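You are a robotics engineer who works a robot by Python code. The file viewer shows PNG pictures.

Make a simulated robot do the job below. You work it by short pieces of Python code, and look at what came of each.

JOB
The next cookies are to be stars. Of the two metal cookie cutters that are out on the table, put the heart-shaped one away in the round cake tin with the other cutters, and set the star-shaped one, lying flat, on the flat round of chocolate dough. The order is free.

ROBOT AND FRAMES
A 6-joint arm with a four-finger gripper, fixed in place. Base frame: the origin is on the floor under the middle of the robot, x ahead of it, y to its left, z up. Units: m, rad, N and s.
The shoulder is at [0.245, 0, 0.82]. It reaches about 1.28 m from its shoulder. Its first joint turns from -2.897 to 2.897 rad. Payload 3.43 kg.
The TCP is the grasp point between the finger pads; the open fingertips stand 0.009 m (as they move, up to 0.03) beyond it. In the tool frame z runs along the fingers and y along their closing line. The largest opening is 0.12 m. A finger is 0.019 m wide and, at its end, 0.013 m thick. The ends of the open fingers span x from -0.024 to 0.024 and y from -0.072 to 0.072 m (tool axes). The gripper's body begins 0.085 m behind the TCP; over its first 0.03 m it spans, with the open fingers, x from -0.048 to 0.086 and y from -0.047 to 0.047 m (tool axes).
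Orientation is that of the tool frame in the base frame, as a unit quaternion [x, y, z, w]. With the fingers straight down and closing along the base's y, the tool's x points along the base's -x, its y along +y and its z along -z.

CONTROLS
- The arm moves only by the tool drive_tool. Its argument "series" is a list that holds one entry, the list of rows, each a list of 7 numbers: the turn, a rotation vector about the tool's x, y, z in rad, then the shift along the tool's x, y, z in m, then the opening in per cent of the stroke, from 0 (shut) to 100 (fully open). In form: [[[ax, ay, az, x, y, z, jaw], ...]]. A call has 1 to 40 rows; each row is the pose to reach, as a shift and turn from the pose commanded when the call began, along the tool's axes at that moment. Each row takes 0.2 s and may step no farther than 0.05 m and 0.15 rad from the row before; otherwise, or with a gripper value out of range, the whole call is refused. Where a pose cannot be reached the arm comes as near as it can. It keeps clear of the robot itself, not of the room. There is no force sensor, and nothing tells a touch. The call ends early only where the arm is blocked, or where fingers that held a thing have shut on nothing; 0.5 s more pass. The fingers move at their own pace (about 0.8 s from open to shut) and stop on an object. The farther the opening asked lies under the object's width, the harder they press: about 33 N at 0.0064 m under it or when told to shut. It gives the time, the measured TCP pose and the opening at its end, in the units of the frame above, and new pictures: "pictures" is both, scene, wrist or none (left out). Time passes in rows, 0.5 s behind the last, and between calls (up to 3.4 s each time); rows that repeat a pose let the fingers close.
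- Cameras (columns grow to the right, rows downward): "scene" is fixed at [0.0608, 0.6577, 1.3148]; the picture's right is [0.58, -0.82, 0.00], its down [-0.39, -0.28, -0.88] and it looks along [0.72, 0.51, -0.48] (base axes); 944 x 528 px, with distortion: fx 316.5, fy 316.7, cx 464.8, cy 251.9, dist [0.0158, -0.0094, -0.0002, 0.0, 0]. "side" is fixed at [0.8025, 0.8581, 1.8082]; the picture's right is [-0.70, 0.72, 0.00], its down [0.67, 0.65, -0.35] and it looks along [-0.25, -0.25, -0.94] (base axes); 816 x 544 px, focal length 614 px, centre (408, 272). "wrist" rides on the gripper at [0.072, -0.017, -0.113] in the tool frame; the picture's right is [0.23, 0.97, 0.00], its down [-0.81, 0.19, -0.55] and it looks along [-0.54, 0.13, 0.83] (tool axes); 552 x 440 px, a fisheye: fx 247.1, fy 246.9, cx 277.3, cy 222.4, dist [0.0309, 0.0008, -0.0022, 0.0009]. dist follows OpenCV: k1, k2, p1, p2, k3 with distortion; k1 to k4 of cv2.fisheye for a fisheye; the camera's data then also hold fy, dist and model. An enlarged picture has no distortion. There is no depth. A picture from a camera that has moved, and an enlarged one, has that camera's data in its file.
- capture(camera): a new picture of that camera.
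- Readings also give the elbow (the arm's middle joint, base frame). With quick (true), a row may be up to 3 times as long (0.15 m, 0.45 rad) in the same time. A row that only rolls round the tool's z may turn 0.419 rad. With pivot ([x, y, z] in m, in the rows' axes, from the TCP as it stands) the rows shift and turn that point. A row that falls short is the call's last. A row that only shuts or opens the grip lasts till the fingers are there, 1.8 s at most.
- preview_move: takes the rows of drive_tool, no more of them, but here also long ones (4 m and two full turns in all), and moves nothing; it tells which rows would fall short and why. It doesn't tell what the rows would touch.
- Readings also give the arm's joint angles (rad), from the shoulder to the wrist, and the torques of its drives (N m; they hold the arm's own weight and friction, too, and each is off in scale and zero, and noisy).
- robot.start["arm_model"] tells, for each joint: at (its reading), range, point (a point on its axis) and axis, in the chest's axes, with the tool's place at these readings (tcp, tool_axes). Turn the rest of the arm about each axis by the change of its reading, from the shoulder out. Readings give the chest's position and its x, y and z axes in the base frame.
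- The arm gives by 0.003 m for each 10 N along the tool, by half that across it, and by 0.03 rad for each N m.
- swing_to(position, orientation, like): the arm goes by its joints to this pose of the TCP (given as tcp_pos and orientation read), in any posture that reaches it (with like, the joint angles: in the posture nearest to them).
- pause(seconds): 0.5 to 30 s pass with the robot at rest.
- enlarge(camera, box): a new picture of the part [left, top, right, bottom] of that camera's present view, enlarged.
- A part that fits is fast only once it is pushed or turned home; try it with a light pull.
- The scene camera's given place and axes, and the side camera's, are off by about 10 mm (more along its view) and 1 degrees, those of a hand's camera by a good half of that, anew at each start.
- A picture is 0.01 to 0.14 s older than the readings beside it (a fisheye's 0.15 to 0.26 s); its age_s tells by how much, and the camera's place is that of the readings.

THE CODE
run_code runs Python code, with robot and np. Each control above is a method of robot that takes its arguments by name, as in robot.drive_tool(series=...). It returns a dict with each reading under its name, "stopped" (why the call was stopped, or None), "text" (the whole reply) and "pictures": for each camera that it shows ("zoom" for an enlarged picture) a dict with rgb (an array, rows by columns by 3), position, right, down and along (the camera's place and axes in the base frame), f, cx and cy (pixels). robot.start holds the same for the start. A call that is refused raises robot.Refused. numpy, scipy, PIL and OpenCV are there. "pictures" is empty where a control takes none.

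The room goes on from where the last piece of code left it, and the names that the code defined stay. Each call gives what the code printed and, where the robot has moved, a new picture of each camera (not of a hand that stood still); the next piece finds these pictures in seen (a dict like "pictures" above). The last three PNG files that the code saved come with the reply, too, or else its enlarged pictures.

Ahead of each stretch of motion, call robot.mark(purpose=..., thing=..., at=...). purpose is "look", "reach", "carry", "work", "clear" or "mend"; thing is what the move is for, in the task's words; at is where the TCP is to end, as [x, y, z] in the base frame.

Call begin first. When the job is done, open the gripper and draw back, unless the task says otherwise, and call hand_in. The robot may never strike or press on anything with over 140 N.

Request:
begin()

```text
The code runs in /workdir/runs/start0.
t: 0.0
tcp_pos: [0.2026, 0.5432, 1.0457]
orientation: [-0.001, 1.0, 0.002, -0.001]
opening: 0.1195
joint angles: [-1.679, 0.007, 0.0, 1.632, -0.012, 1.571, 1.677]
joint torques: [2.07, -18.27, -1.38, -18.51, -0.09, 0.27, 0.14]
elbow: [0.2464, 0.004, 1.3182]
chest position: [0.2558, 0.0004, 0.8168]
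chest axes: [[0.9999, 0.0004, -0.0132], [-0.0004, 1.0, -0.0001], [0.0132, 0.0001, 0.9999]]
at 0 s; pictures: scene, wrist, side
```

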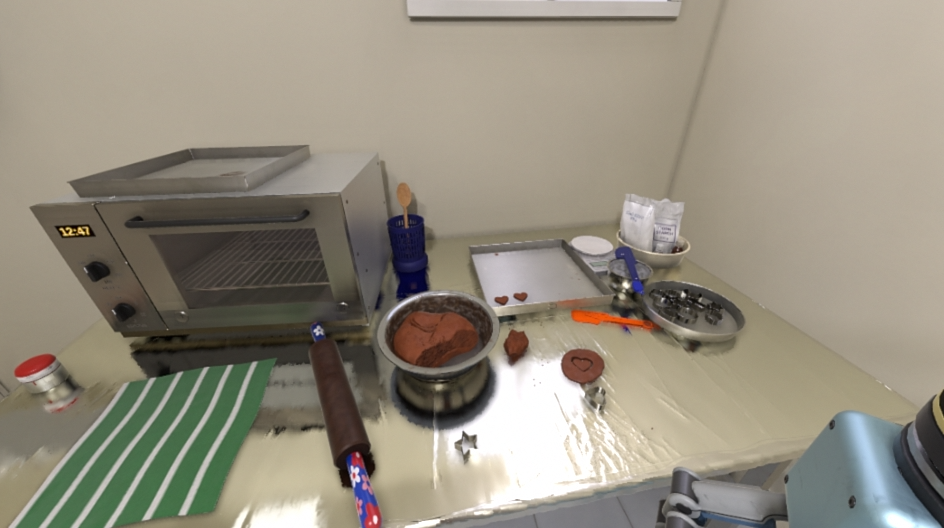

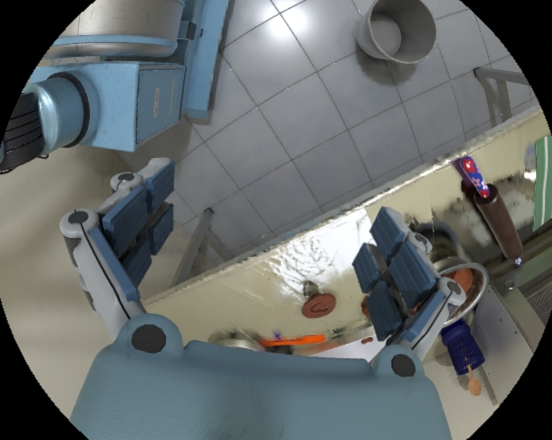

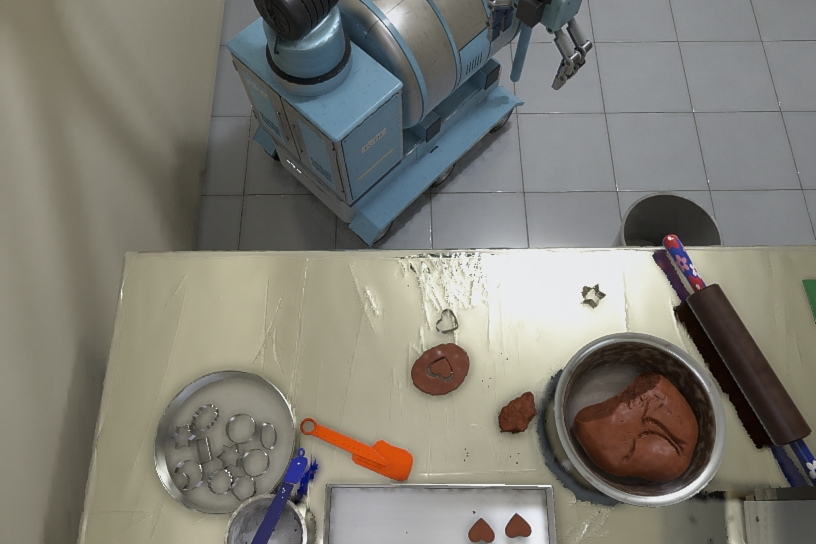

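```python
print(robot.start.keys())
print(robot.start["arm_model"])
for k,p in robot.start["pictures"].items():
    print(k,{a:b for a,b in p.items() if a!='rgb'})
from PIL import Image
Z={}
def zoom(cam,box,name):
    r=robot.enlarge(camera=cam,box=box)
    p=r["pictures"]["zoom"]; Z[name]=p
    Image.fromarray(p["rgb"]).save(name+".png")
    print(name,p["rgb"].shape,{a:b for a,b in p.items() if a!='rgb'})
    return p
zoom("side",[390,295,510,405],"side_h")
zoom("side",[550,260,640,330],"side_s")
zoom("side",[140,360,320,520],"side_t")
```

```text
dict_keys(['stopped', 'text', 't', 'tcp_pos', 'orientation', 'opening', 'joint angles', 'joint torques', 'elbow', 'chest position', 'chest axes', 'pictures', 'arm_model'])
{'at': [-1.67848, 0.00733, 0.0, 1.63153, -0.01169, 1.57062, 1.67744], 'range': [[-2.86234, 2.86234], [-0.90757, 1.46608], [0.0, 0.0], [0.48869, 2.9147], [-2.86234, 2.86234], [-2.00713, 2.00713], [-3.00197, 3.00197]], 'point': [[-0.0087, 0.0, -0.1566], [-0.0108, 0.0, 0.0034], [-0.0129, 0.001, 0.1528], [-0.0178, 0.0036, 0.5015], [-0.0649, 0.442, 0.4741], [-0.0756, 0.5414, 0.474], [-0.074, 0.5415, 0.409]], 'axis': [[0.0132, 0.0001, -0.9999], [0.0, 0.0, 0.0], [0.0, 0.0, 0.0], [0.0, 0.0, 0.0], [-0.1075, 0.9942, -0.0014], [-0.9939, -0.1075, -0.0249], [0.0249, 0.0015, -0.9997]], 'slides': [False, False, False, False, False, False, False], 'tcp': [-0.0696, 0.5418, 0.231], 'tool_axes': [[-0.9997, -0.0012, -0.0249], [-0.0012, 1.0, 0.0015], [0.0249, 0.0015, -0.9997]]}
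scene {'position': array([0.0608, 0.6577, 1.3148]), 'right': array([ 0.5776, -0.8163,  0.    ]), 'down': array([-0.3902, -0.2761, -0.8783]), 'along': array([ 0.717 ,  0.5073, -0.478 ]), 'f': 316.5, 'cx': 464.8, 'cy': 251.9, 'fy': 316.7, 'dist': array([ 0.0158, -0.0094, -0.0002,  0.    ,  0.    ]), 'model': 'radial', 'age_s': 0.032}
wrist {'position': array([0.1319, 0.5244, 1.1585]), 'right': array([-0.2316,  0.9728,  0.0019]), 'down': array([0.8118, 0.1921, 0.5514]), 'along': array([ 0.536 ,  0.1293, -0.8342]), 'f': 247.1, 'cx': 277.3, 'cy': 222.4, 'fy': 246.9, 'dist': array([ 0.0309,  0.0008, -0.0022,  0.0009]), 'model': 'fisheye', 'age_s': 0.159}
side {'position': array([0.8025, 0.8581, 1.8082]), 'right': array([-0.6986,  0.7155,  0.    ]), 'down': array([ 0.6697,  0.6539, -0.3521]), 'along': array([-0.2519, -0.2459, -0.936 ]), 'f': 613.7, 'cx': 408.0, 'cy': 272.0, 'age_s': 0.04}
side_h (544, 816, 3) {'position': array([0.8025, 0.8581, 1.8082]), 'right': array([-0.6986,  0.7155,  0.    ]), 'down': array([ 0.6697,  0.6539, -0.3521]), 'along': array([-0.2519, -0.2459, -0.936 ]), 'f': 3034.9, 'cx': 200.3, 'cy': -113.7, 'age_s': 0.04}
side_s (544, 816, 3) {'position': array([0.8025, 0.8581, 1.8082]), 'right': array([-0.6986,  0.7155,  0.    ]), 'down': array([ 0.6697,  0.6539, -0.3521]), 'along': array([-0.2519, -0.2459, -0.936 ]), 'f': 4769.1, 'cx': -1045.3, 'cy': 93.3, 'age_s': 0.04}
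side_t (544, 816, 3) {'position': array([0.8025, 0.8581, 1.8082]), 'right': array([-0.6986,  0.7155,  0.    ]), 'down': array([ 0.6697,  0.6539, -0.3521]), 'along': array([-0.2519, -0.2459, -0.936 ]), 'f': 2086.5, 'cx': 1013.2, 'cy': -299.2, 'age_s': 0.04}
at 0 s; pictures: side_h.png, side_s.png, side_t.png
```

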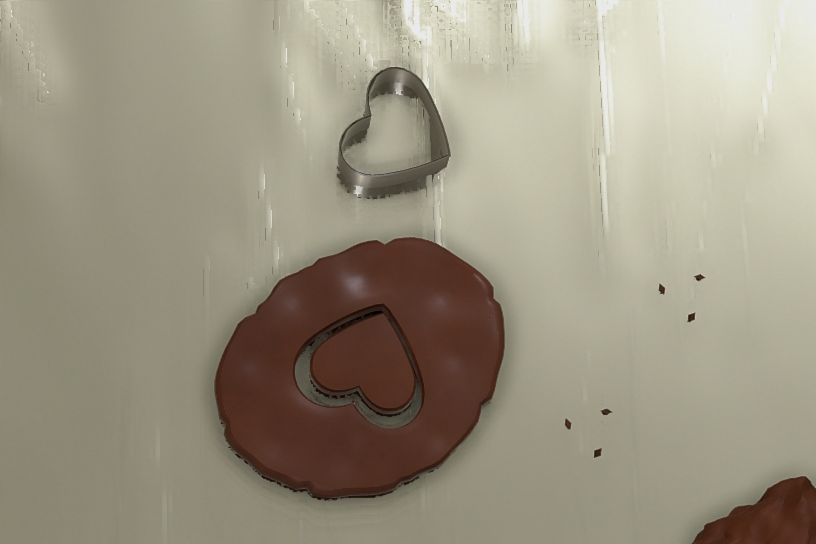

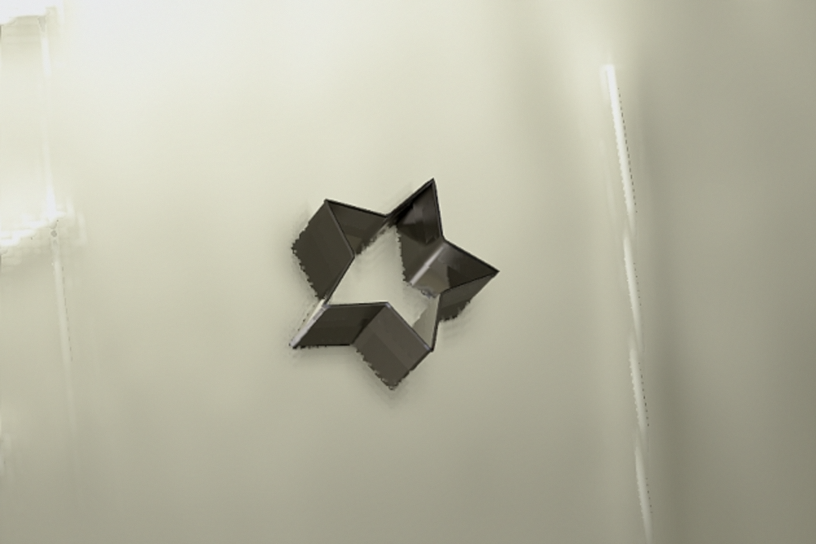

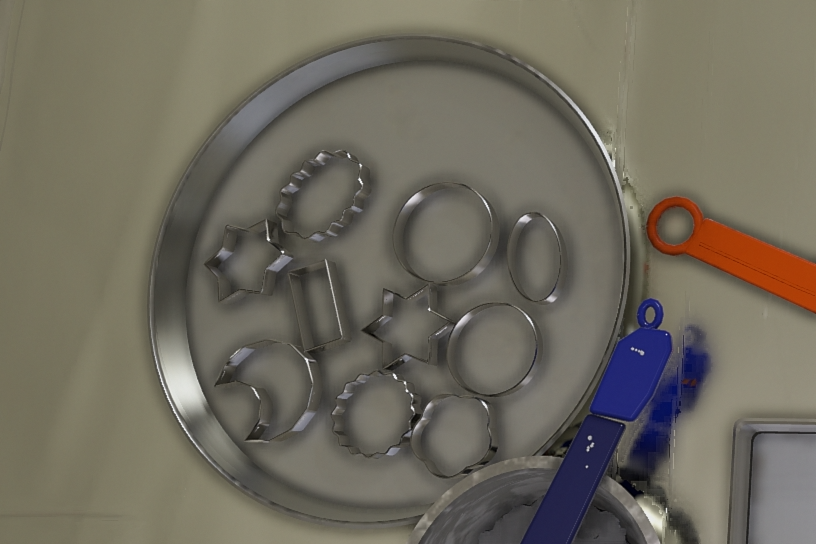

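```python
zoom("scene",[540,340,640,420],"sc_h")
zoom("scene",[426,415,506,475],"sc_s")
zoom("scene",[620,265,760,355],"sc_t")
```

```text
sc_h (523, 944, 3) {'position': array([0.0608, 0.6577, 1.3148]), 'right': array([ 0.5776, -0.8163,  0.    ]), 'down': array([-0.3902, -0.2761, -0.8783]), 'along': array([ 0.717 ,  0.5073, -0.478 ]), 'f': 2076.4, 'cx': -345.7, 'cy': -575.1, 'age_s': 0.032}
sc_s (523, 944, 3) {'position': array([0.0608, 0.6577, 1.3148]), 'right': array([ 0.5776, -0.8163,  0.    ]), 'down': array([-0.3902, -0.2761, -0.8783]), 'along': array([ 0.717 ,  0.5073, -0.478 ]), 'f': 2787.4, 'cx': 461.6, 'cy': -1430.5, 'age_s': 0.032}
sc_t (523, 944, 3) {'position': array([0.0608, 0.6577, 1.3148]), 'right': array([ 0.5776, -0.8163,  0.    ]), 'down': array([-0.3902, -0.2761, -0.8783]), 'along': array([ 0.717 ,  0.5073, -0.478 ]), 'f': 1848.9, 'cx': -836.2, 'cy': -76.3, 'age_s': 0.032}
at 0 s; pictures: sc_h.png, sc_s.png, sc_t.png
```

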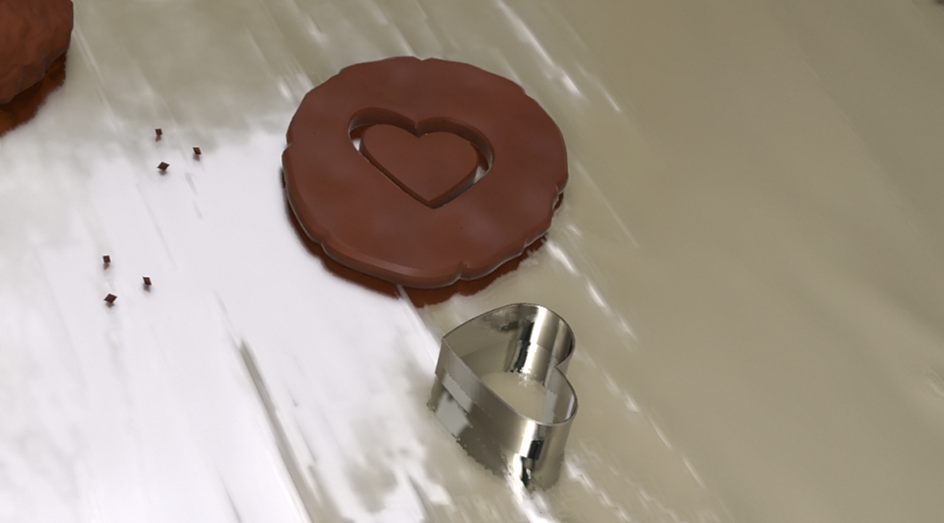

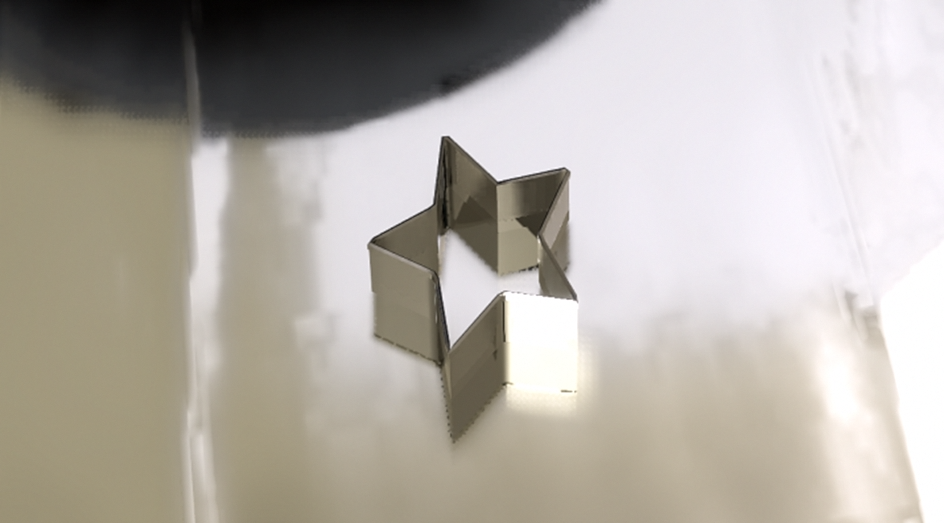

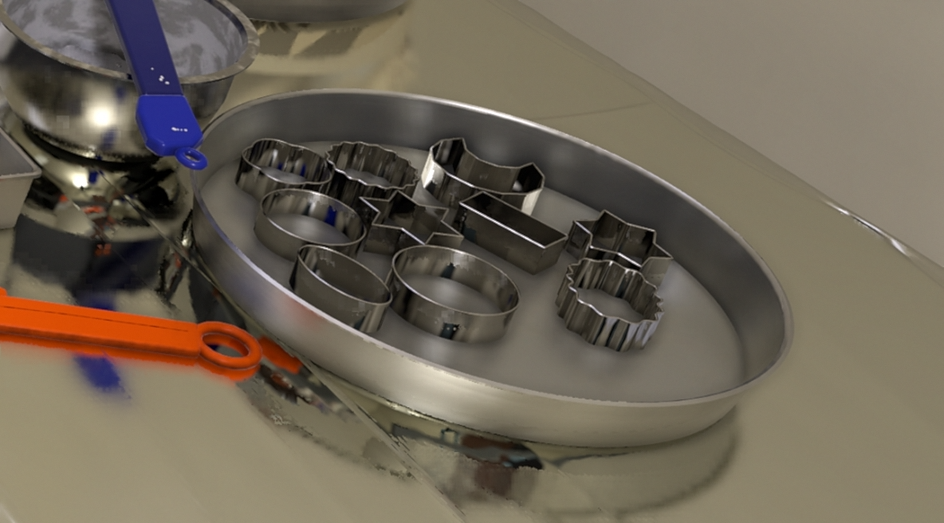

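```python
import cv2
from scipy.spatial.transform import Rotation as R
np.set_printoptions(precision=4,suppress=True)
def ray(p,uv):
    u,v=uv
    fx=p['f']; fy=p.get('fy',fx)
    K=np.array([[fx,0,p['cx']],[0,fy,p['cy']],[0,0,1.]])
    if p.get('model')=='fisheye':
        x,y=cv2.fisheye.undistortPoints(np.array([[[u,v]]],float),K,np.array(p['dist'],float))[0,0]
    elif p.get('model')=='radial':
        x,y=cv2.undistortPoints(np.array([[[u,v]]],float),K,np.array(p['dist'],float))[0,0]
    else:
        x,y=(u-p['cx'])/fx,(v-p['cy'])/fy
    d=x*np.array(p['right'])+y*np.array(p['down'])+np.array(p['along'])
    return np.array(p['position'],float),d/np.linalg.norm(d)
def tri(*rs):
    A=np.zeros((3,3));b=np.zeros(3)
    for o,d in rs:
        M=np.eye(3)-np.outer(d,d);A+=M;b+=M@o
    X=np.linalg.solve(A,b)
    return X,[np.linalg.norm(np.cross(X-o,d)) for o,d in rs]
def onz(p,uv,z):
    o,d=ray(p,uv);return o+d*(z-o[2])/d[2]
C=[("htip","side_h",(450,155),"sc_h",(442,339)),("hnotch","side_h",(370,117),"sc_h",(555,366)),
("dtip","side_h",(385,304),"sc_h",(433,208)),("dnotch","side_h",(353,403),"sc_h",(416,121)),
("c1","side_h",(661,289),"sc_h",(147,282)),("c2","side_h",(699,277),"sc_h",(110,298)),("c3","side_h",(691,317),"sc_h",(106,260)),
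("c4","side_h",(568,424),"sc_h",(197,151)),("c5","side_h",(606,412),"sc_h",(163,166)),("c6","side_h",(598,453),"sc_h",(158,132)),
("s1","side_s",(433,180),"sc_s",(449,352)),("s2","side_s",(498,271),"sc_s",(369,244)),("s3","side_s",(432,349),"sc_s",(446,136)),("s4","side_s",(327,305),"sc_s",(568,169)),("s5","side_s",(326,200),"sc_s",(576,299)),
("ring","side_t",(675,224),"sc_t",(229,343)),("bring","side_t",(650,313),"sc_t",(191,157)),
("r1","side_t",(326,260),"sc_t",(545,248)),("r2","side_t",(289,273),"sc_t",(567,236)),("r3","side_t",(343,338),"sc_t",(459,203)),("r4","side_t",(305,352),"sc_t",(482,192))]
for n,a,ua,b,ub in C:
    X,e=tri(ray(Z[a],ua),ray(Z[b],ub));print(n,X,np.array(e))
zoom("wrist",[280,265,360,330],"w_h0")
zoom("side",[480,0,630,100],"side_g")
zoom("scene",[640,400,900,528],"sc_g")
```

```text
htip [0.5365 0.7126 0.7745] [0.0076 0.0076]
hnotch [0.5459 0.6826 0.7749] [0.0078 0.0078]
dtip [0.5902 0.7313 0.7678] [0.0082 0.0082]
dnotch [0.6234 0.7472 0.7682] [0.0081 0.0081]
c1 [0.5172 0.7969 0.7591] [0.0075 0.0075]
c2 [0.5047 0.8039 0.7593] [0.0073 0.0073]
c3 [0.5175 0.8111 0.7591] [0.0074 0.0074]
c4 [0.5758 0.8049 0.7601] [0.0079 0.0079]
c5 [0.5634 0.8117 0.7597] [0.0078 0.0078]
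c6 [0.5761 0.8191 0.76  ] [0.0079 0.0079]
s1 [0.3026 0.8389 0.7704] [0.0062 0.0062]
s2 [0.3099 0.8633 0.7706] [0.0062 0.0062]
s3 [0.3357 0.8637 0.7713] [0.0066 0.0066]
s4 [0.3441 0.8399 0.7716] [0.0066 0.0066]
s5 [0.324  0.8243 0.7716] [0.0061 0.0061]
ring [0.8334 0.6469 0.7679] [0.0101 0.0101]
bring [0.8658 0.6817 0.8332] [0.0088 0.0088]
r1 [0.9599 0.5425 0.7852] [0.011 0.011]
r2 [0.976  0.5347 0.7852] [0.0109 0.0109]
r3 [0.9771 0.5764 0.785 ] [0.0107 0.0107]
r4 [0.9937 0.5683 0.7848] [0.0109 0.0109]
w_h0 (552, 552, 3) {'position': array([0.1319, 0.5244, 1.1585]), 'right': array([-0.2316,  0.9728,  0.0019]), 'down': array([0.8118, 0.1921, 0.5514]), 'along': array([ 0.536 ,  0.1293, -0.8342]), 'f': 1543.7, 'cx': -17.4, 'cy': -228.9, 'age_s': 0.159}
side_g (544, 816, 3) {'position': array([0.8025, 0.8581, 1.8082]), 'right': array([-0.6986,  0.7155,  0.    ]), 'down': array([ 0.6697,  0.6539, -0.3521]), 'along': array([-0.2519, -0.2459, -0.936 ]), 'f': 3338.4, 'cx': -391.7, 'cy': 1479.7, 'age_s': 0.04}
sc_g (523, 944, 3) {'position': array([0.0608, 0.6577, 1.3148]), 'right': array([ 0.5776, -0.8163,  0.    ]), 'down': array([-0.3902, -0.2761, -0.8783]), 'along': array([ 0.717 ,  0.5073, -0.478 ]), 'f': 1087.2, 'cx': -598.2, 'cy': -480.6, 'age_s': 0.032}
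at 0 s; pictures: w_h0.png, side_g.png, sc_g.png
```

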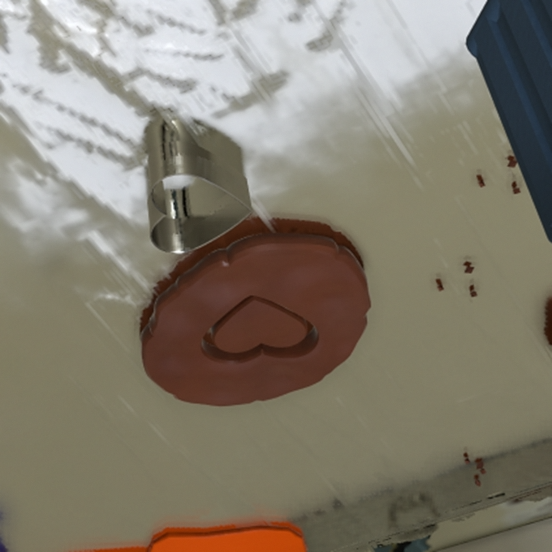

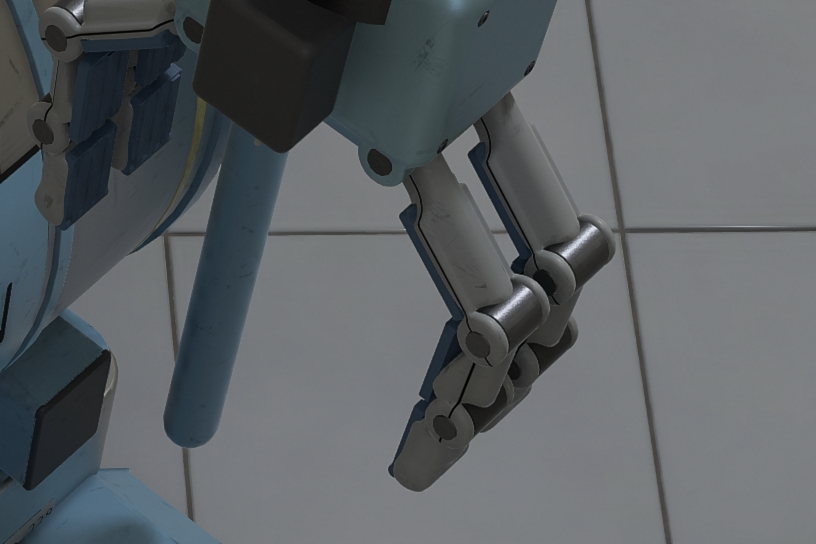

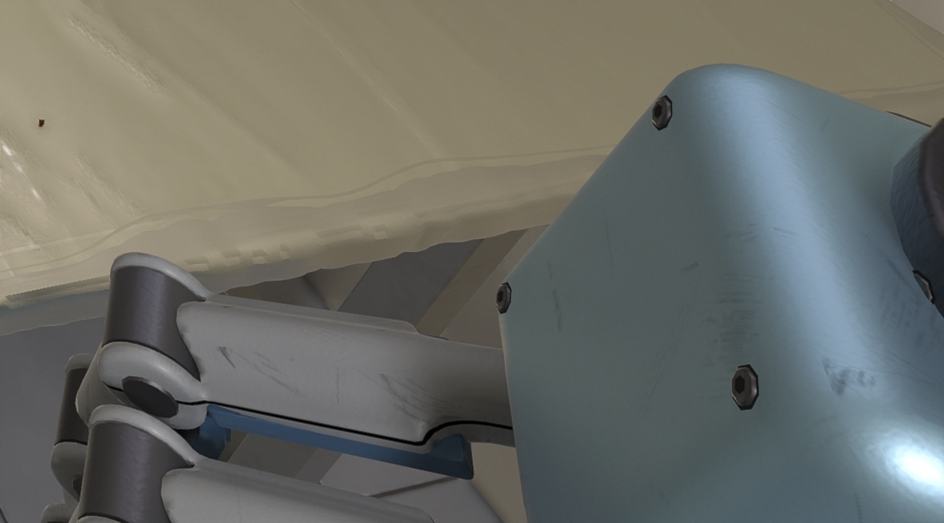

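```python
from scipy.optimize import least_squares
st=robot.start
def pose_of(r): return np.array(r['tcp_pos'],float),R.from_quat(r['orientation']).as_matrix()
CAM={n:('side' if n.startswith('side') else 'scene' if n.startswith('sc') else 'wrist') for n in Z}
POSE={n:pose_of(st) for n in Z}
cur=st
def zoom(cam,box,name,save=True):
    r=robot.enlarge(camera=cam,box=[int(round(b)) for b in box])
    p=r["pictures"]["zoom"]; Z[name]=p; CAM[name]=cam; POSE[name]=pose_of(cur)
    if save: Image.fromarray(p["rgb"]).save(name+".png")
    return p
OBS=[]
for n,a,ua,b,ub in C: OBS+=[(n,a,ua),(n,b,ub)]
for n,uv in dict(c1=(480,180),c2=(511,161),c3=(516,187),c4=(439,284),c5=(468,266),c6=(473,291),htip=(250,213),dtip=(252,296),dnotch=(261,357)).items(): OBS.append((n,'w_h0',uv))
COR={c:np.zeros(6) for c in('scene','side','wrist')}
def campose(name,cor=None):
    cor=COR if cor is None else cor
    p=Z[name];c=cor[CAM[name]]
    M=np.array([p['right'],p['down'],p['along']],float).T
    U,_,V=np.linalg.svd(M);M=U@V
    return np.array(p['position'])+M@c[:3],M@R.from_rotvec(c[3:]).as_matrix()
def fixed(name):
    o,M=campose(name);p=dict(Z[name]);p.update(position=o,right=M[:,0],down=M[:,1],along=M[:,2]);return p
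def proj(name,X,cor=None):
    p=Z[name];o,M=campose(name,cor);Y=(np.atleast_2d(X)-o)@M
    x=Y[:,0]/Y[:,2];y=Y[:,1]/Y[:,2]
    if p.get('model')=='fisheye':
        r=np.hypot(Y[:,0],Y[:,1])+1e-12;t=np.arctan2(r,Y[:,2]);k=p['dist'];td=t*(1+k[0]*t**2+k[1]*t**4+k[2]*t**6+k[3]*t**8);x=Y[:,0]/r*td;y=Y[:,1]/r*td
    elif p.get('model')=='radial':
        k=p['dist'];r2=x*x+y*y;s=1+k[0]*r2+k[1]*r2*r2+k[4]*r2**3
        x,y=x*s+2*k[2]*x*y+k[3]*(r2+2*x*x),y*s+k[2]*(r2+2*y*y)+2*k[3]*x*y
    return np.c_[x*p['f']+p['cx'],y*p.get('fy',p['f'])+p['cy']]
PTS={};PRI=[]
def BA(verbose=True):
    names=sorted({o[0] for o in OBS if sum(1 for q in OBS if q[0]==o[0])>1})
    x0=[COR['scene'],COR['side'],COR['wrist']]
    for n in names:
        rs=[]
        for m,a,uv in OBS:
            if m==n:
                o,d=ray(fixed(a),uv)
                if n.startswith('T'): t,M=POSE[a];o=M.T@(o-t);d=M.T@d
                rs.append((o,d))
        x0.append(tri(*rs)[0])
    x0=np.concatenate(x0);obs=[o for o in OBS if o[0] in names]
    def un(x): return dict(scene=x[:6],side=x[6:12],wrist=x[12:18]),{n:x[18+3*i:21+3*i] for i,n in enumerate(names)}
    def f(x):
        cor,P=un(x);r=[]
        for n,a,uv in obs:
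            X=P[n]
            if n.startswith('T'): X=POSE[a][0]+POSE[a][1]@X
            dist=np.linalg.norm(X-Z[a]['position'])
            s=np.hypot(1.2,Z[a]['f']*0.0003/dist)
            r.append((proj(a,X,cor)[0]-uv)/s)
        for c,k in(('scene',1),('side',1),('wrist',.55)):
            r.append(cor[c]/(k*np.array([.006,.006,.01,.011,.011,.011])))
        for g in PRI: r.append(np.atleast_1d(g(P)))
        return np.concatenate(r)
    s=least_squares(f,x0,x_scale=0.01);cor,P=un(s.x);COR.update(cor);PTS.update(P)
    sd=np.sqrt(np.diag(np.linalg.inv(s.jac.T@s.jac)));sc,sP=un(sd)
    if verbose:
        print('cost',s.cost,len(obs))
        for c in cor: print(c,cor[c],sc[c])
        for n in names: print(n,P[n],sP[n])
        for i,o in enumerate(obs):
            if np.abs(s.fun[2*i:2*i+2]).max()>2: print('big',o,s.fun[2*i:2*i+2])
PRI.append(lambda P:[(P['s%d'%i][2]-P['s1'][2])/.0003 for i in range(2,6)])
BA()
def ortho(name,c,half,z,out=None,n=800,polys=()):
    xs=np.linspace(c[0]-half,c[0]+half,n);ys=np.linspace(c[1]+half,c[1]-half,n)
    X,Y=np.meshgrid(xs,ys);uv=proj(name,np.c_[X.ravel(),Y.ravel(),np.full(n*n,z)]).astype(np.float32).reshape(n,n,2)
    im=cv2.remap(np.ascontiguousarray(Z[name]['rgb']),uv[...,0],uv[...,1],cv2.INTER_CUBIC)
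    px=lambda x,y:(int(round((x-xs[0])/(2*half)*(n-1))),int(round((ys[0]-y)/(2*half)*(n-1))))
    g=.02 if half>.05 else .01
    ov=im.copy()
    for x in np.arange(np.ceil(xs[0]/g)*g,xs[-1],g):
        cv2.line(ov,px(x,ys[0]),px(x,ys[-1]),(0,255,255),1);cv2.putText(im,'%.2f'%x,(px(x,0)[0]+2,12),0,.4,(255,255,0),1)
    for y in np.arange(np.ceil(ys[-1]/g)*g,ys[0],g):
        cv2.line(ov,px(xs[0],y),px(xs[-1],y),(0,255,255),1);cv2.putText(im,'%.2f'%y,(2,px(0,y)[1]-2),0,.4,(255,255,0),1)
    im=cv2.addWeighted(im,.8,ov,.2,0)
    for P in polys: cv2.polylines(im,[np.array([px(*q[:2]) for q in P])],True,(255,0,255),1)
    if out: Image.fromarray(im).save(out+'.png')
    return im
ortho('side_h',(.57,.72),.1,PTS['htip'][2],'o_h');ortho('side_t',(.94,.56),.14,PTS['r1'][2],'o_t');ortho('side_s',(.32,.85),.05,PTS['s1'][2],'o_s');
```

```text
cost 7.467454653480007 51
scene [ 0.0017 -0.0049  0.0038  0.0027 -0.014   0.0087] [0.0041 0.0042 0.0048 0.0059 0.0057 0.0052]
side [ 0.0031 -0.0005 -0.0012  0.0046 -0.0033  0.003 ] [0.005  0.0053 0.0085 0.006  0.0049 0.0059]
wrist [-0.0007 -0.0012  0.0019  0.0013 -0.002   0.0029] [0.003  0.0031 0.0043 0.0052 0.0052 0.0049]
bring [0.8616 0.6874 0.8374] [0.008  0.0049 0.0064]
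c1 [0.5143 0.8008 0.7676] [0.0054 0.0047 0.0067]
c2 [0.502  0.8076 0.768 ] [0.0053 0.0047 0.0067]
c3 [0.5146 0.8149 0.7678] [0.0054 0.0047 0.0067]
c4 [0.5725 0.8089 0.7678] [0.0058 0.0048 0.0067]
c5 [0.5602 0.8156 0.7676] [0.0057 0.0048 0.0067]
c6 [0.5727 0.8229 0.768 ] [0.0058 0.0049 0.0067]
dnotch [0.62   0.7517 0.7756] [0.0061 0.0046 0.0067]
dtip [0.5869 0.7361 0.7751] [0.0059 0.0045 0.0067]
hnotch [0.5433 0.6876 0.7825] [0.0056 0.0042 0.0066]
htip [0.5339 0.7172 0.7824] [0.0055 0.0043 0.0066]
r1 [0.956  0.5493 0.7883] [0.0092 0.0052 0.0071]
r2 [0.972  0.5416 0.7882] [0.0093 0.0052 0.0072]
r3 [0.973  0.5831 0.7882] [0.0093 0.0052 0.0072]
r4 [0.9895 0.575  0.7878] [0.0095 0.0053 0.0072]
ring [0.8293 0.6528 0.7727] [0.0079 0.0048 0.007 ]
s1 [0.3018 0.8413 0.7815] [0.0045 0.0047 0.0068]
s2 [0.309  0.8655 0.7815] [0.0045 0.0049 0.0068]
s3 [0.3345 0.8661 0.7816] [0.0046 0.0049 0.0068]
s4 [0.3429 0.8426 0.7816] [0.0046 0.0047 0.0068]
s5 [0.3231 0.8272 0.7817] [0.0045 0.0046 0.0068]
at 0 s; pictures: o_h.png, o_t.png, o_s.png
```

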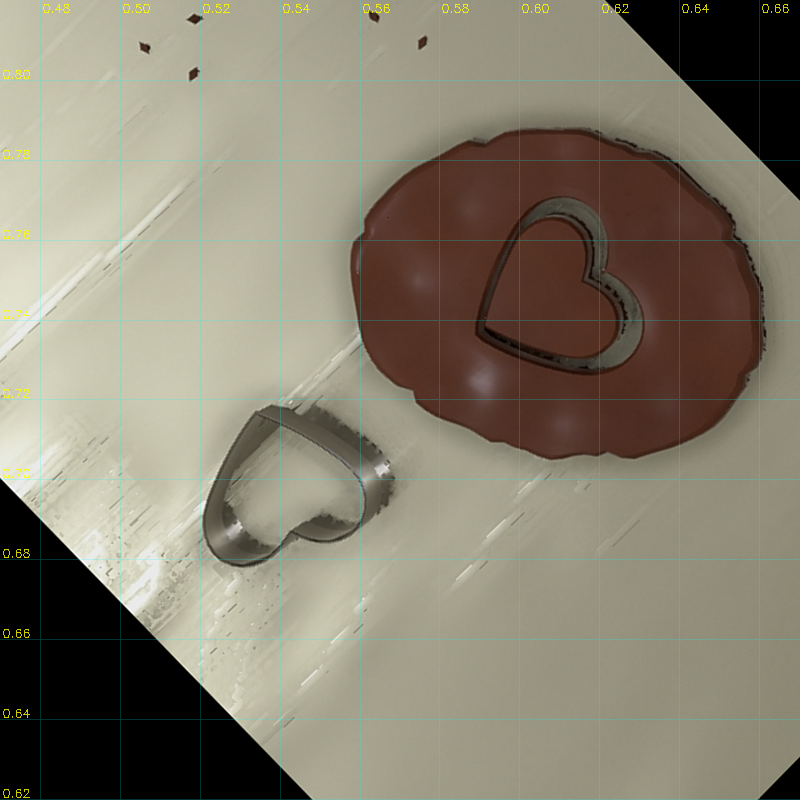

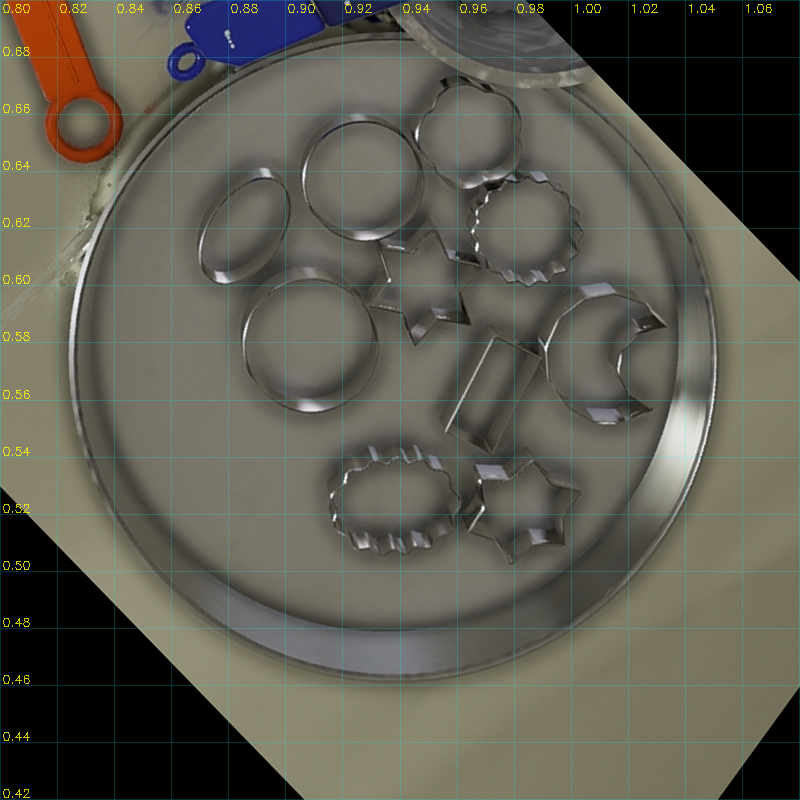

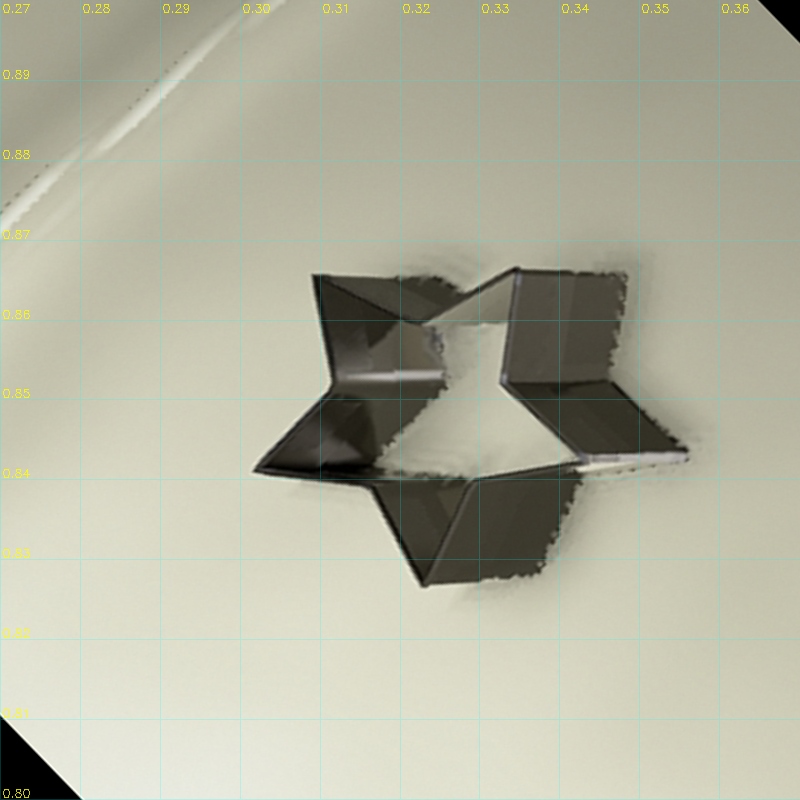

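```python
from scipy.spatial.transform import Slerp
from scipy.interpolate import CubicSpline
R0=np.diag([-1.,1,-1])
def Ry(deg): return R.from_euler('z',deg,degrees=True).as_matrix()@R0
cmd=[np.array(st['tcp_pos'],float),pose_of(st)[1],100.]
def bez(P,n=400):
    from math import comb
    P=np.array(P,float);k=len(P)-1;t=np.linspace(0,1,n)[:,None]
    return sum(comb(k,i)*t**i*(1-t)**(k-i)*P[i] for i in range(k+1))
def plan(ctrl,M,jaw,n,rot=(0,1),jw=(0,1),path=None):
    p0,M0,j0=cmd
    Q=bez([p0]+list(ctrl)) if path is None else path
    L=np.r_[0,np.cumsum(np.linalg.norm(np.diff(Q,axis=0),axis=1))]+np.linspace(0,1e-9,len(Q))
    rv=R.from_matrix(M0.T@M).as_rotvec();rows=[];W=[]
    ss=lambda t:(1-np.cos(np.pi*np.clip(t,0,1)))/2
    for i in range(1,n+1):
        t=i/n;s=ss(t)*L[-1];p=np.array([np.interp(s,L,Q[:,k]) for k in range(3)]);W.append(p)
        rows.append([float(v) for v in (*(rv*ss((t-rot[0])/(rot[1]-rot[0]))),*(M0.T@(p-p0)),j0+(jaw-j0)*ss((t-jw[0])/(jw[1]-jw[0])))])
    return rows,np.array(W)
def run(rows):
    global cur
    r=robot.drive_tool(series=[rows]);cur=r;l=np.array(rows[-1])
    cmd[0]=cmd[0]+cmd[1]@l[3:6];cmd[1]=cmd[1]@R.from_rotvec(l[:3]).as_matrix();cmd[2]=l[6]
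    print(r['text']);print('stopped',r['stopped'],'cmd',cmd[0],'rot err',R.from_matrix(pose_of(r)[1]@cmd[1].T).as_rotvec())
    return r
tgt=[.540,.698,.865]
rows,W=plan([[.50,.68,1.0],tgt],Ry(17.6),52,15)
print(np.linalg.norm(np.diff(W,axis=0),axis=1).max())
pv=robot.preview_move(series=[rows]);print(pv['text'])
```

```text
0.0451082773915484
every row is in reach
at 0 s; pictures: scene, wrist, side
```

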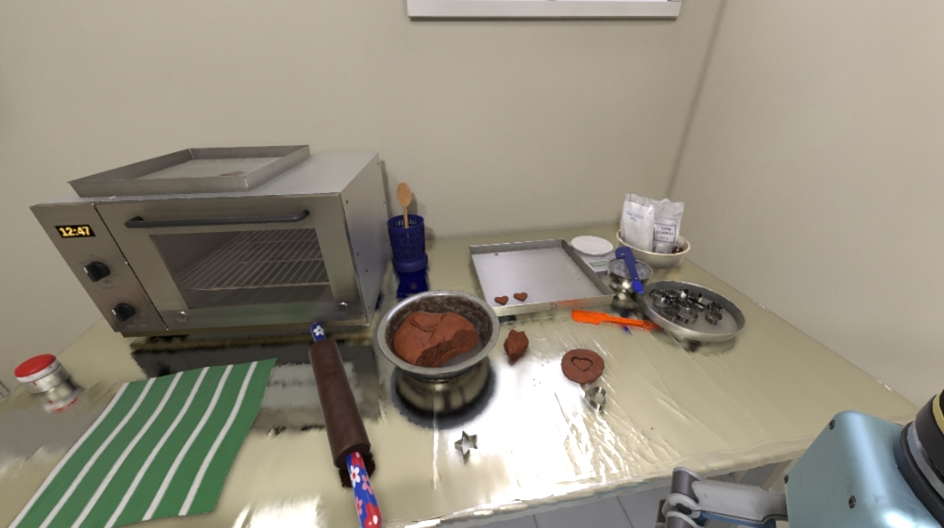

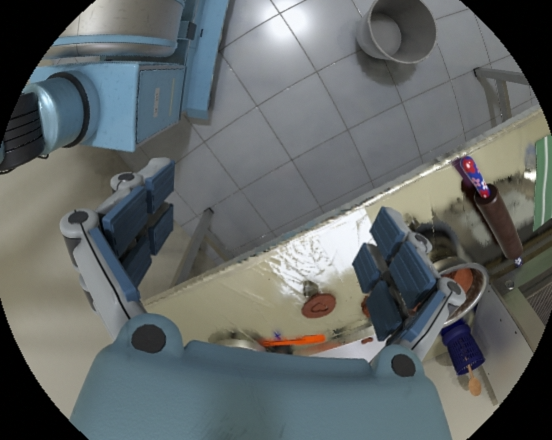

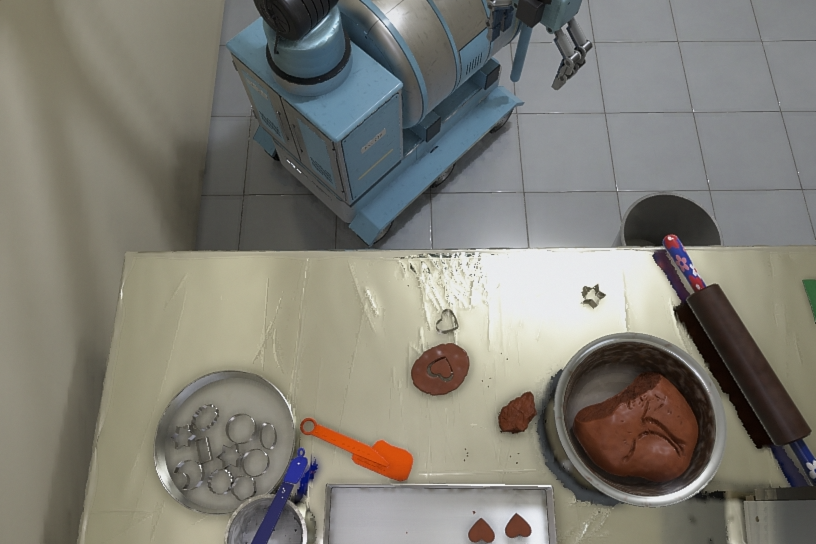

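```python
zoom("wrist",[100,140,200,270],"w_fl0");zoom("wrist",[335,190,435,310],"w_fr0")
zoom("scene",[556,343,610,390],"sc_d");zoom("side",[405,338,475,400],"side_d",False);
```

```text
at 0 s; pictures: w_fl0.png, w_fr0.png, sc_d.png
```

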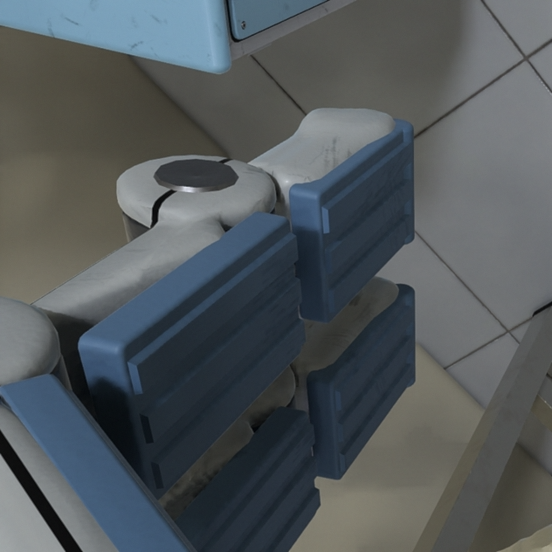

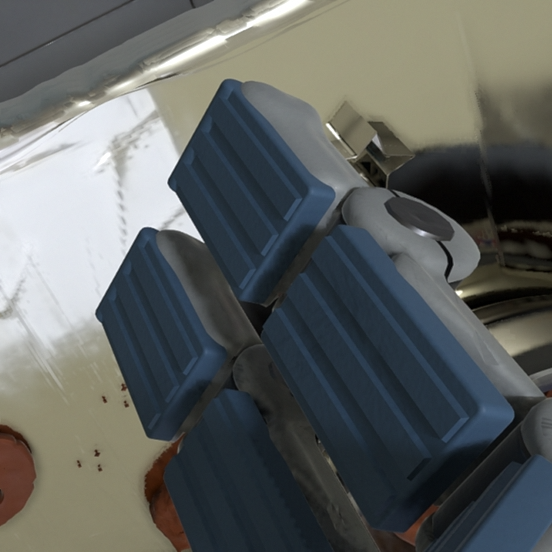

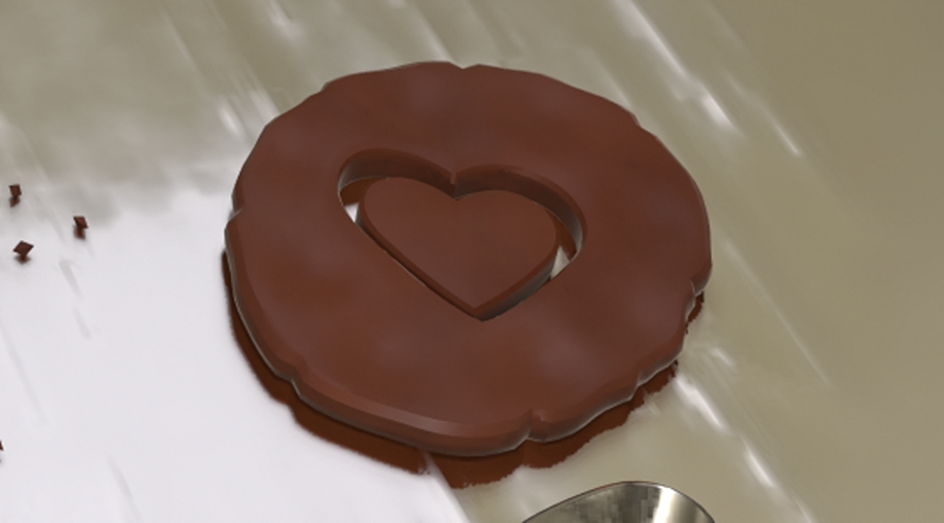

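```python
robot.mark(purpose="reach",thing="heart-shaped cookie cutter",at=[.540,.698,.80])
r=run(rows)
def zat(cam,X,half,name,save=True):
    p=robot.capture(camera=cam)['pictures'][cam];Z['_']=p;CAM['_']=cam;POSE['_']=pose_of(cur)
    u,v=proj('_',X)[0];H,Wd=p['rgb'].shape[:2]
    return zoom(cam,[max(0,u-half),max(0,v-half),min(Wd,u+half),min(H,v+half)],name,save)
zat('wrist',[.57,.72,.775],85,'w_h1');zat('wrist',[.54,.81,.767],55,'w_c1');zat('scene',[.54,.70,.83],55,'sc_g1');
```

```text
t: 4.2
tcp_pos: [0.5397, 0.6961, 0.8663]
orientation: [-0.153, 0.988, 0.001, 0.0]
opening: 0.0616
joint angles: [-1.187, 0.485, 0.0, 1.904, -0.012, 1.564, 0.88]
joint torques: [0.79, -34.44, -1.42, -18.62, -0.15, 0.33, 0.31]
elbow: [0.3339, 0.2136, 1.2623]
joints allow a turn about the tool's z of: [2.094, -3.84]
chest position: [0.2557, 0.0004, 0.8168]
chest axes: [[0.9999, 0.0003, -0.0132], [-0.0003, 1.0, -0.0001], [0.0132, 0.0001, 0.9999]]
stopped None cmd [0.54  0.698 0.865] rot err [0.002  0.0003 0.0001]
at 4 s; pictures: scene, wrist, side, w_h1.png, w_c1.png, sc_g1.png
```

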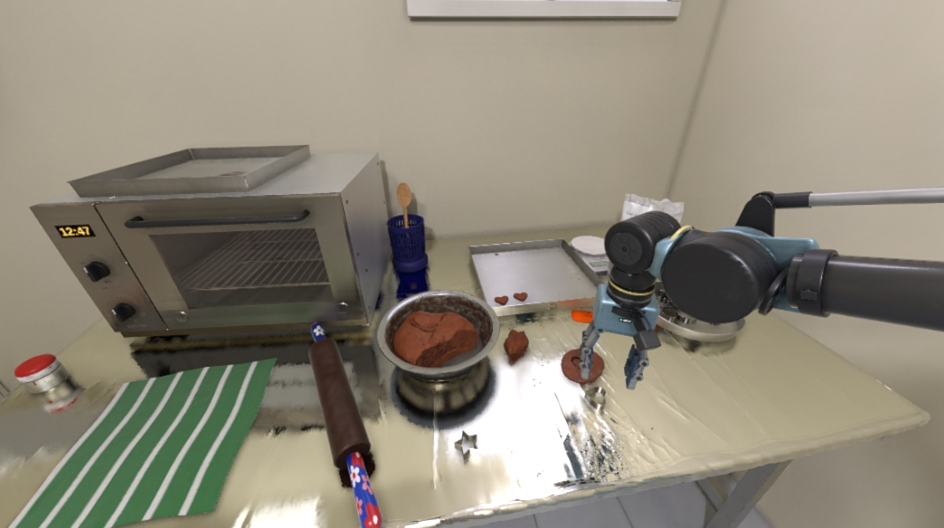

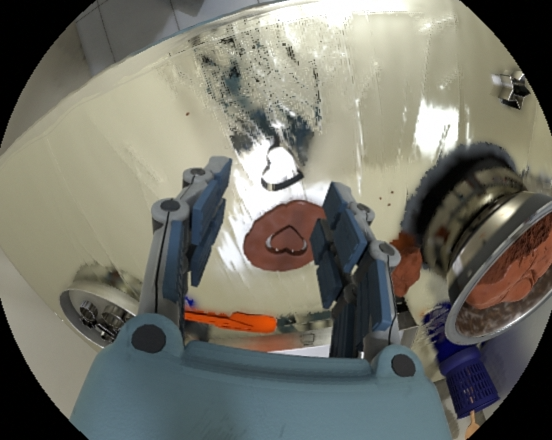

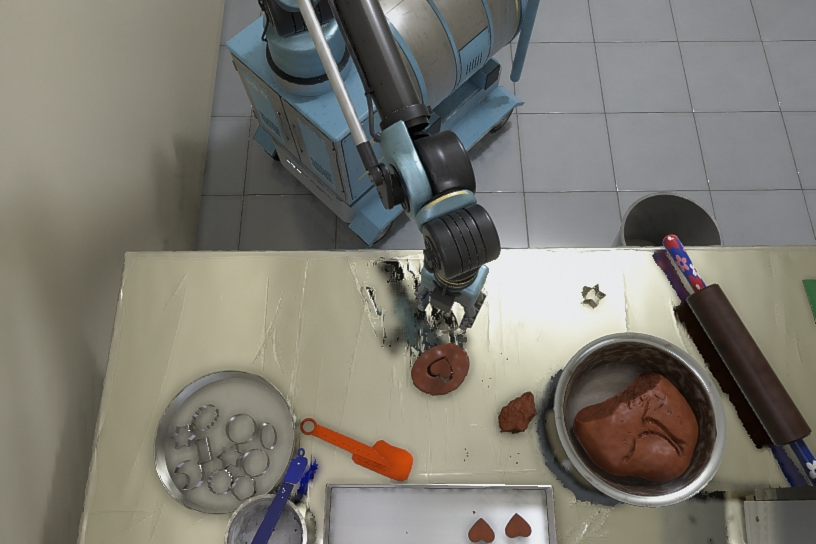

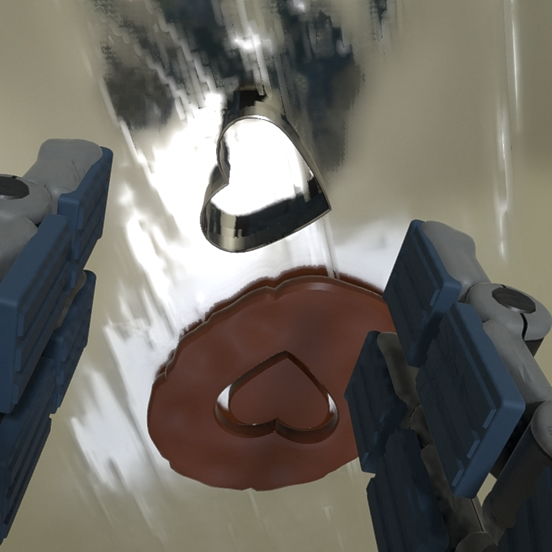

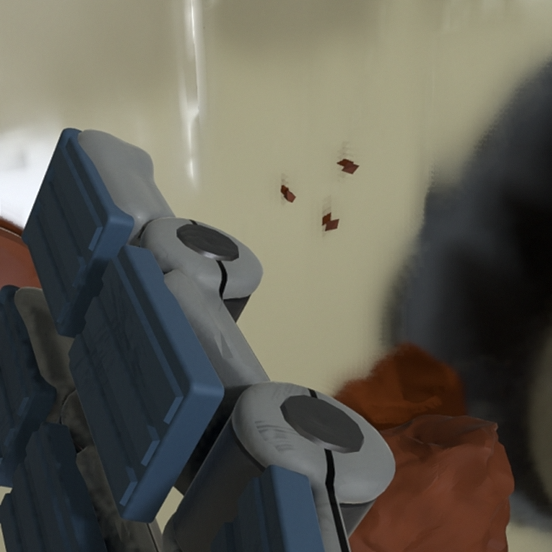

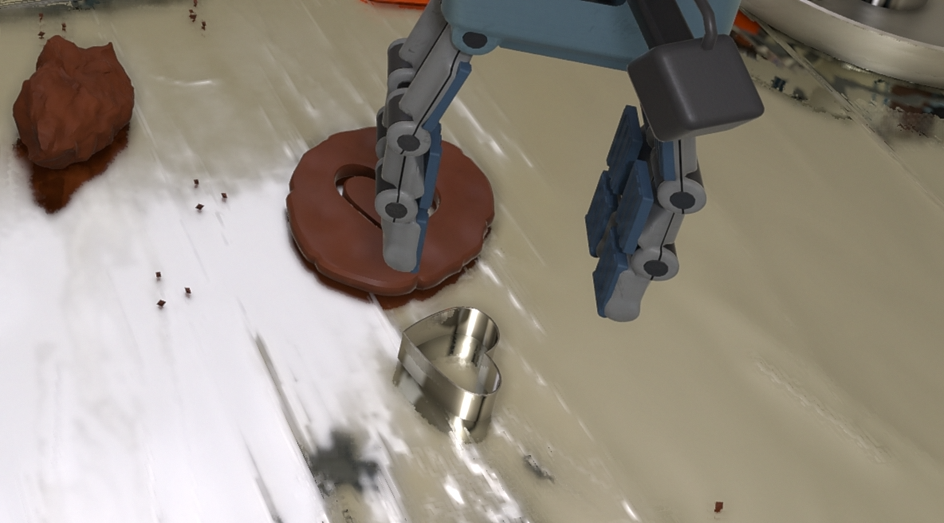

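```python
zoom("wrist",[145,145,245,265],"w_fl1");zoom("wrist",[485,60,545,120],"w_s1");zoom("side",[405,270,500,345],"side_g1");
```

```text
at 4 s; pictures: w_fl1.png, w_s1.png, side_g1.png
```

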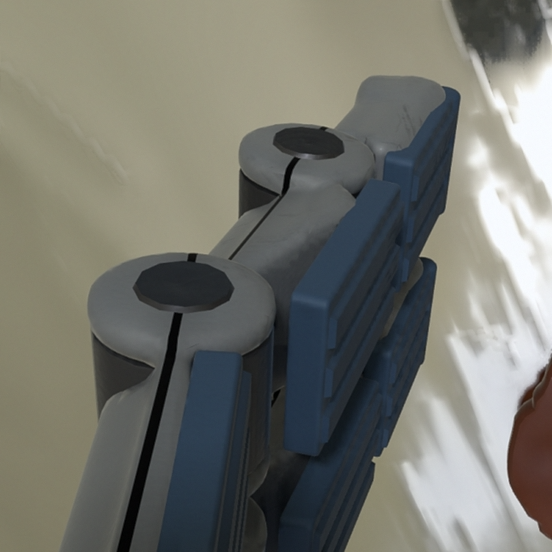

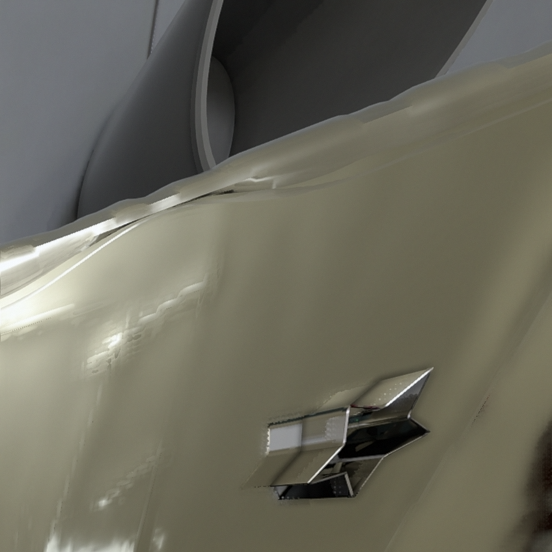

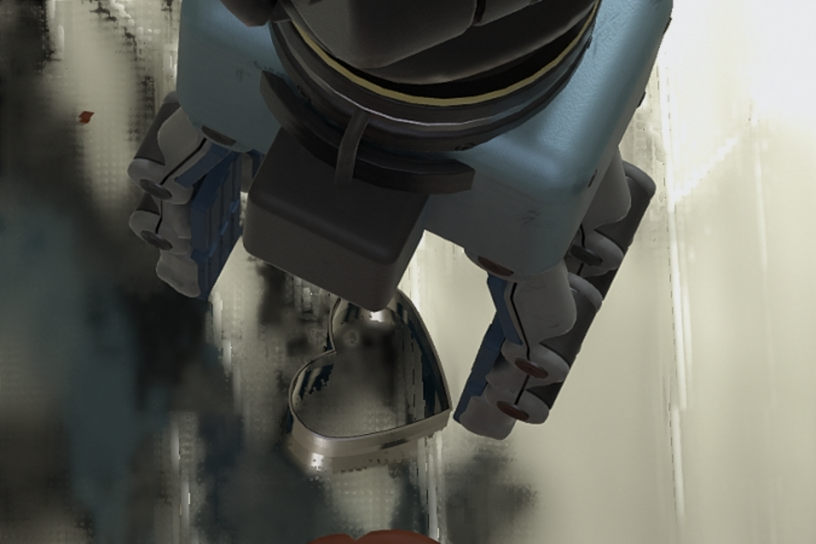

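```python
zoom("wrist",[55,275,145,355],"w_t1");zoom("wrist",[250,130,315,200],"w_hh1");zoom("wrist",[165,92,210,137],"w_k1");
```

```text
at 4 s; pictures: w_t1.png, w_hh1.png, w_k1.png
```

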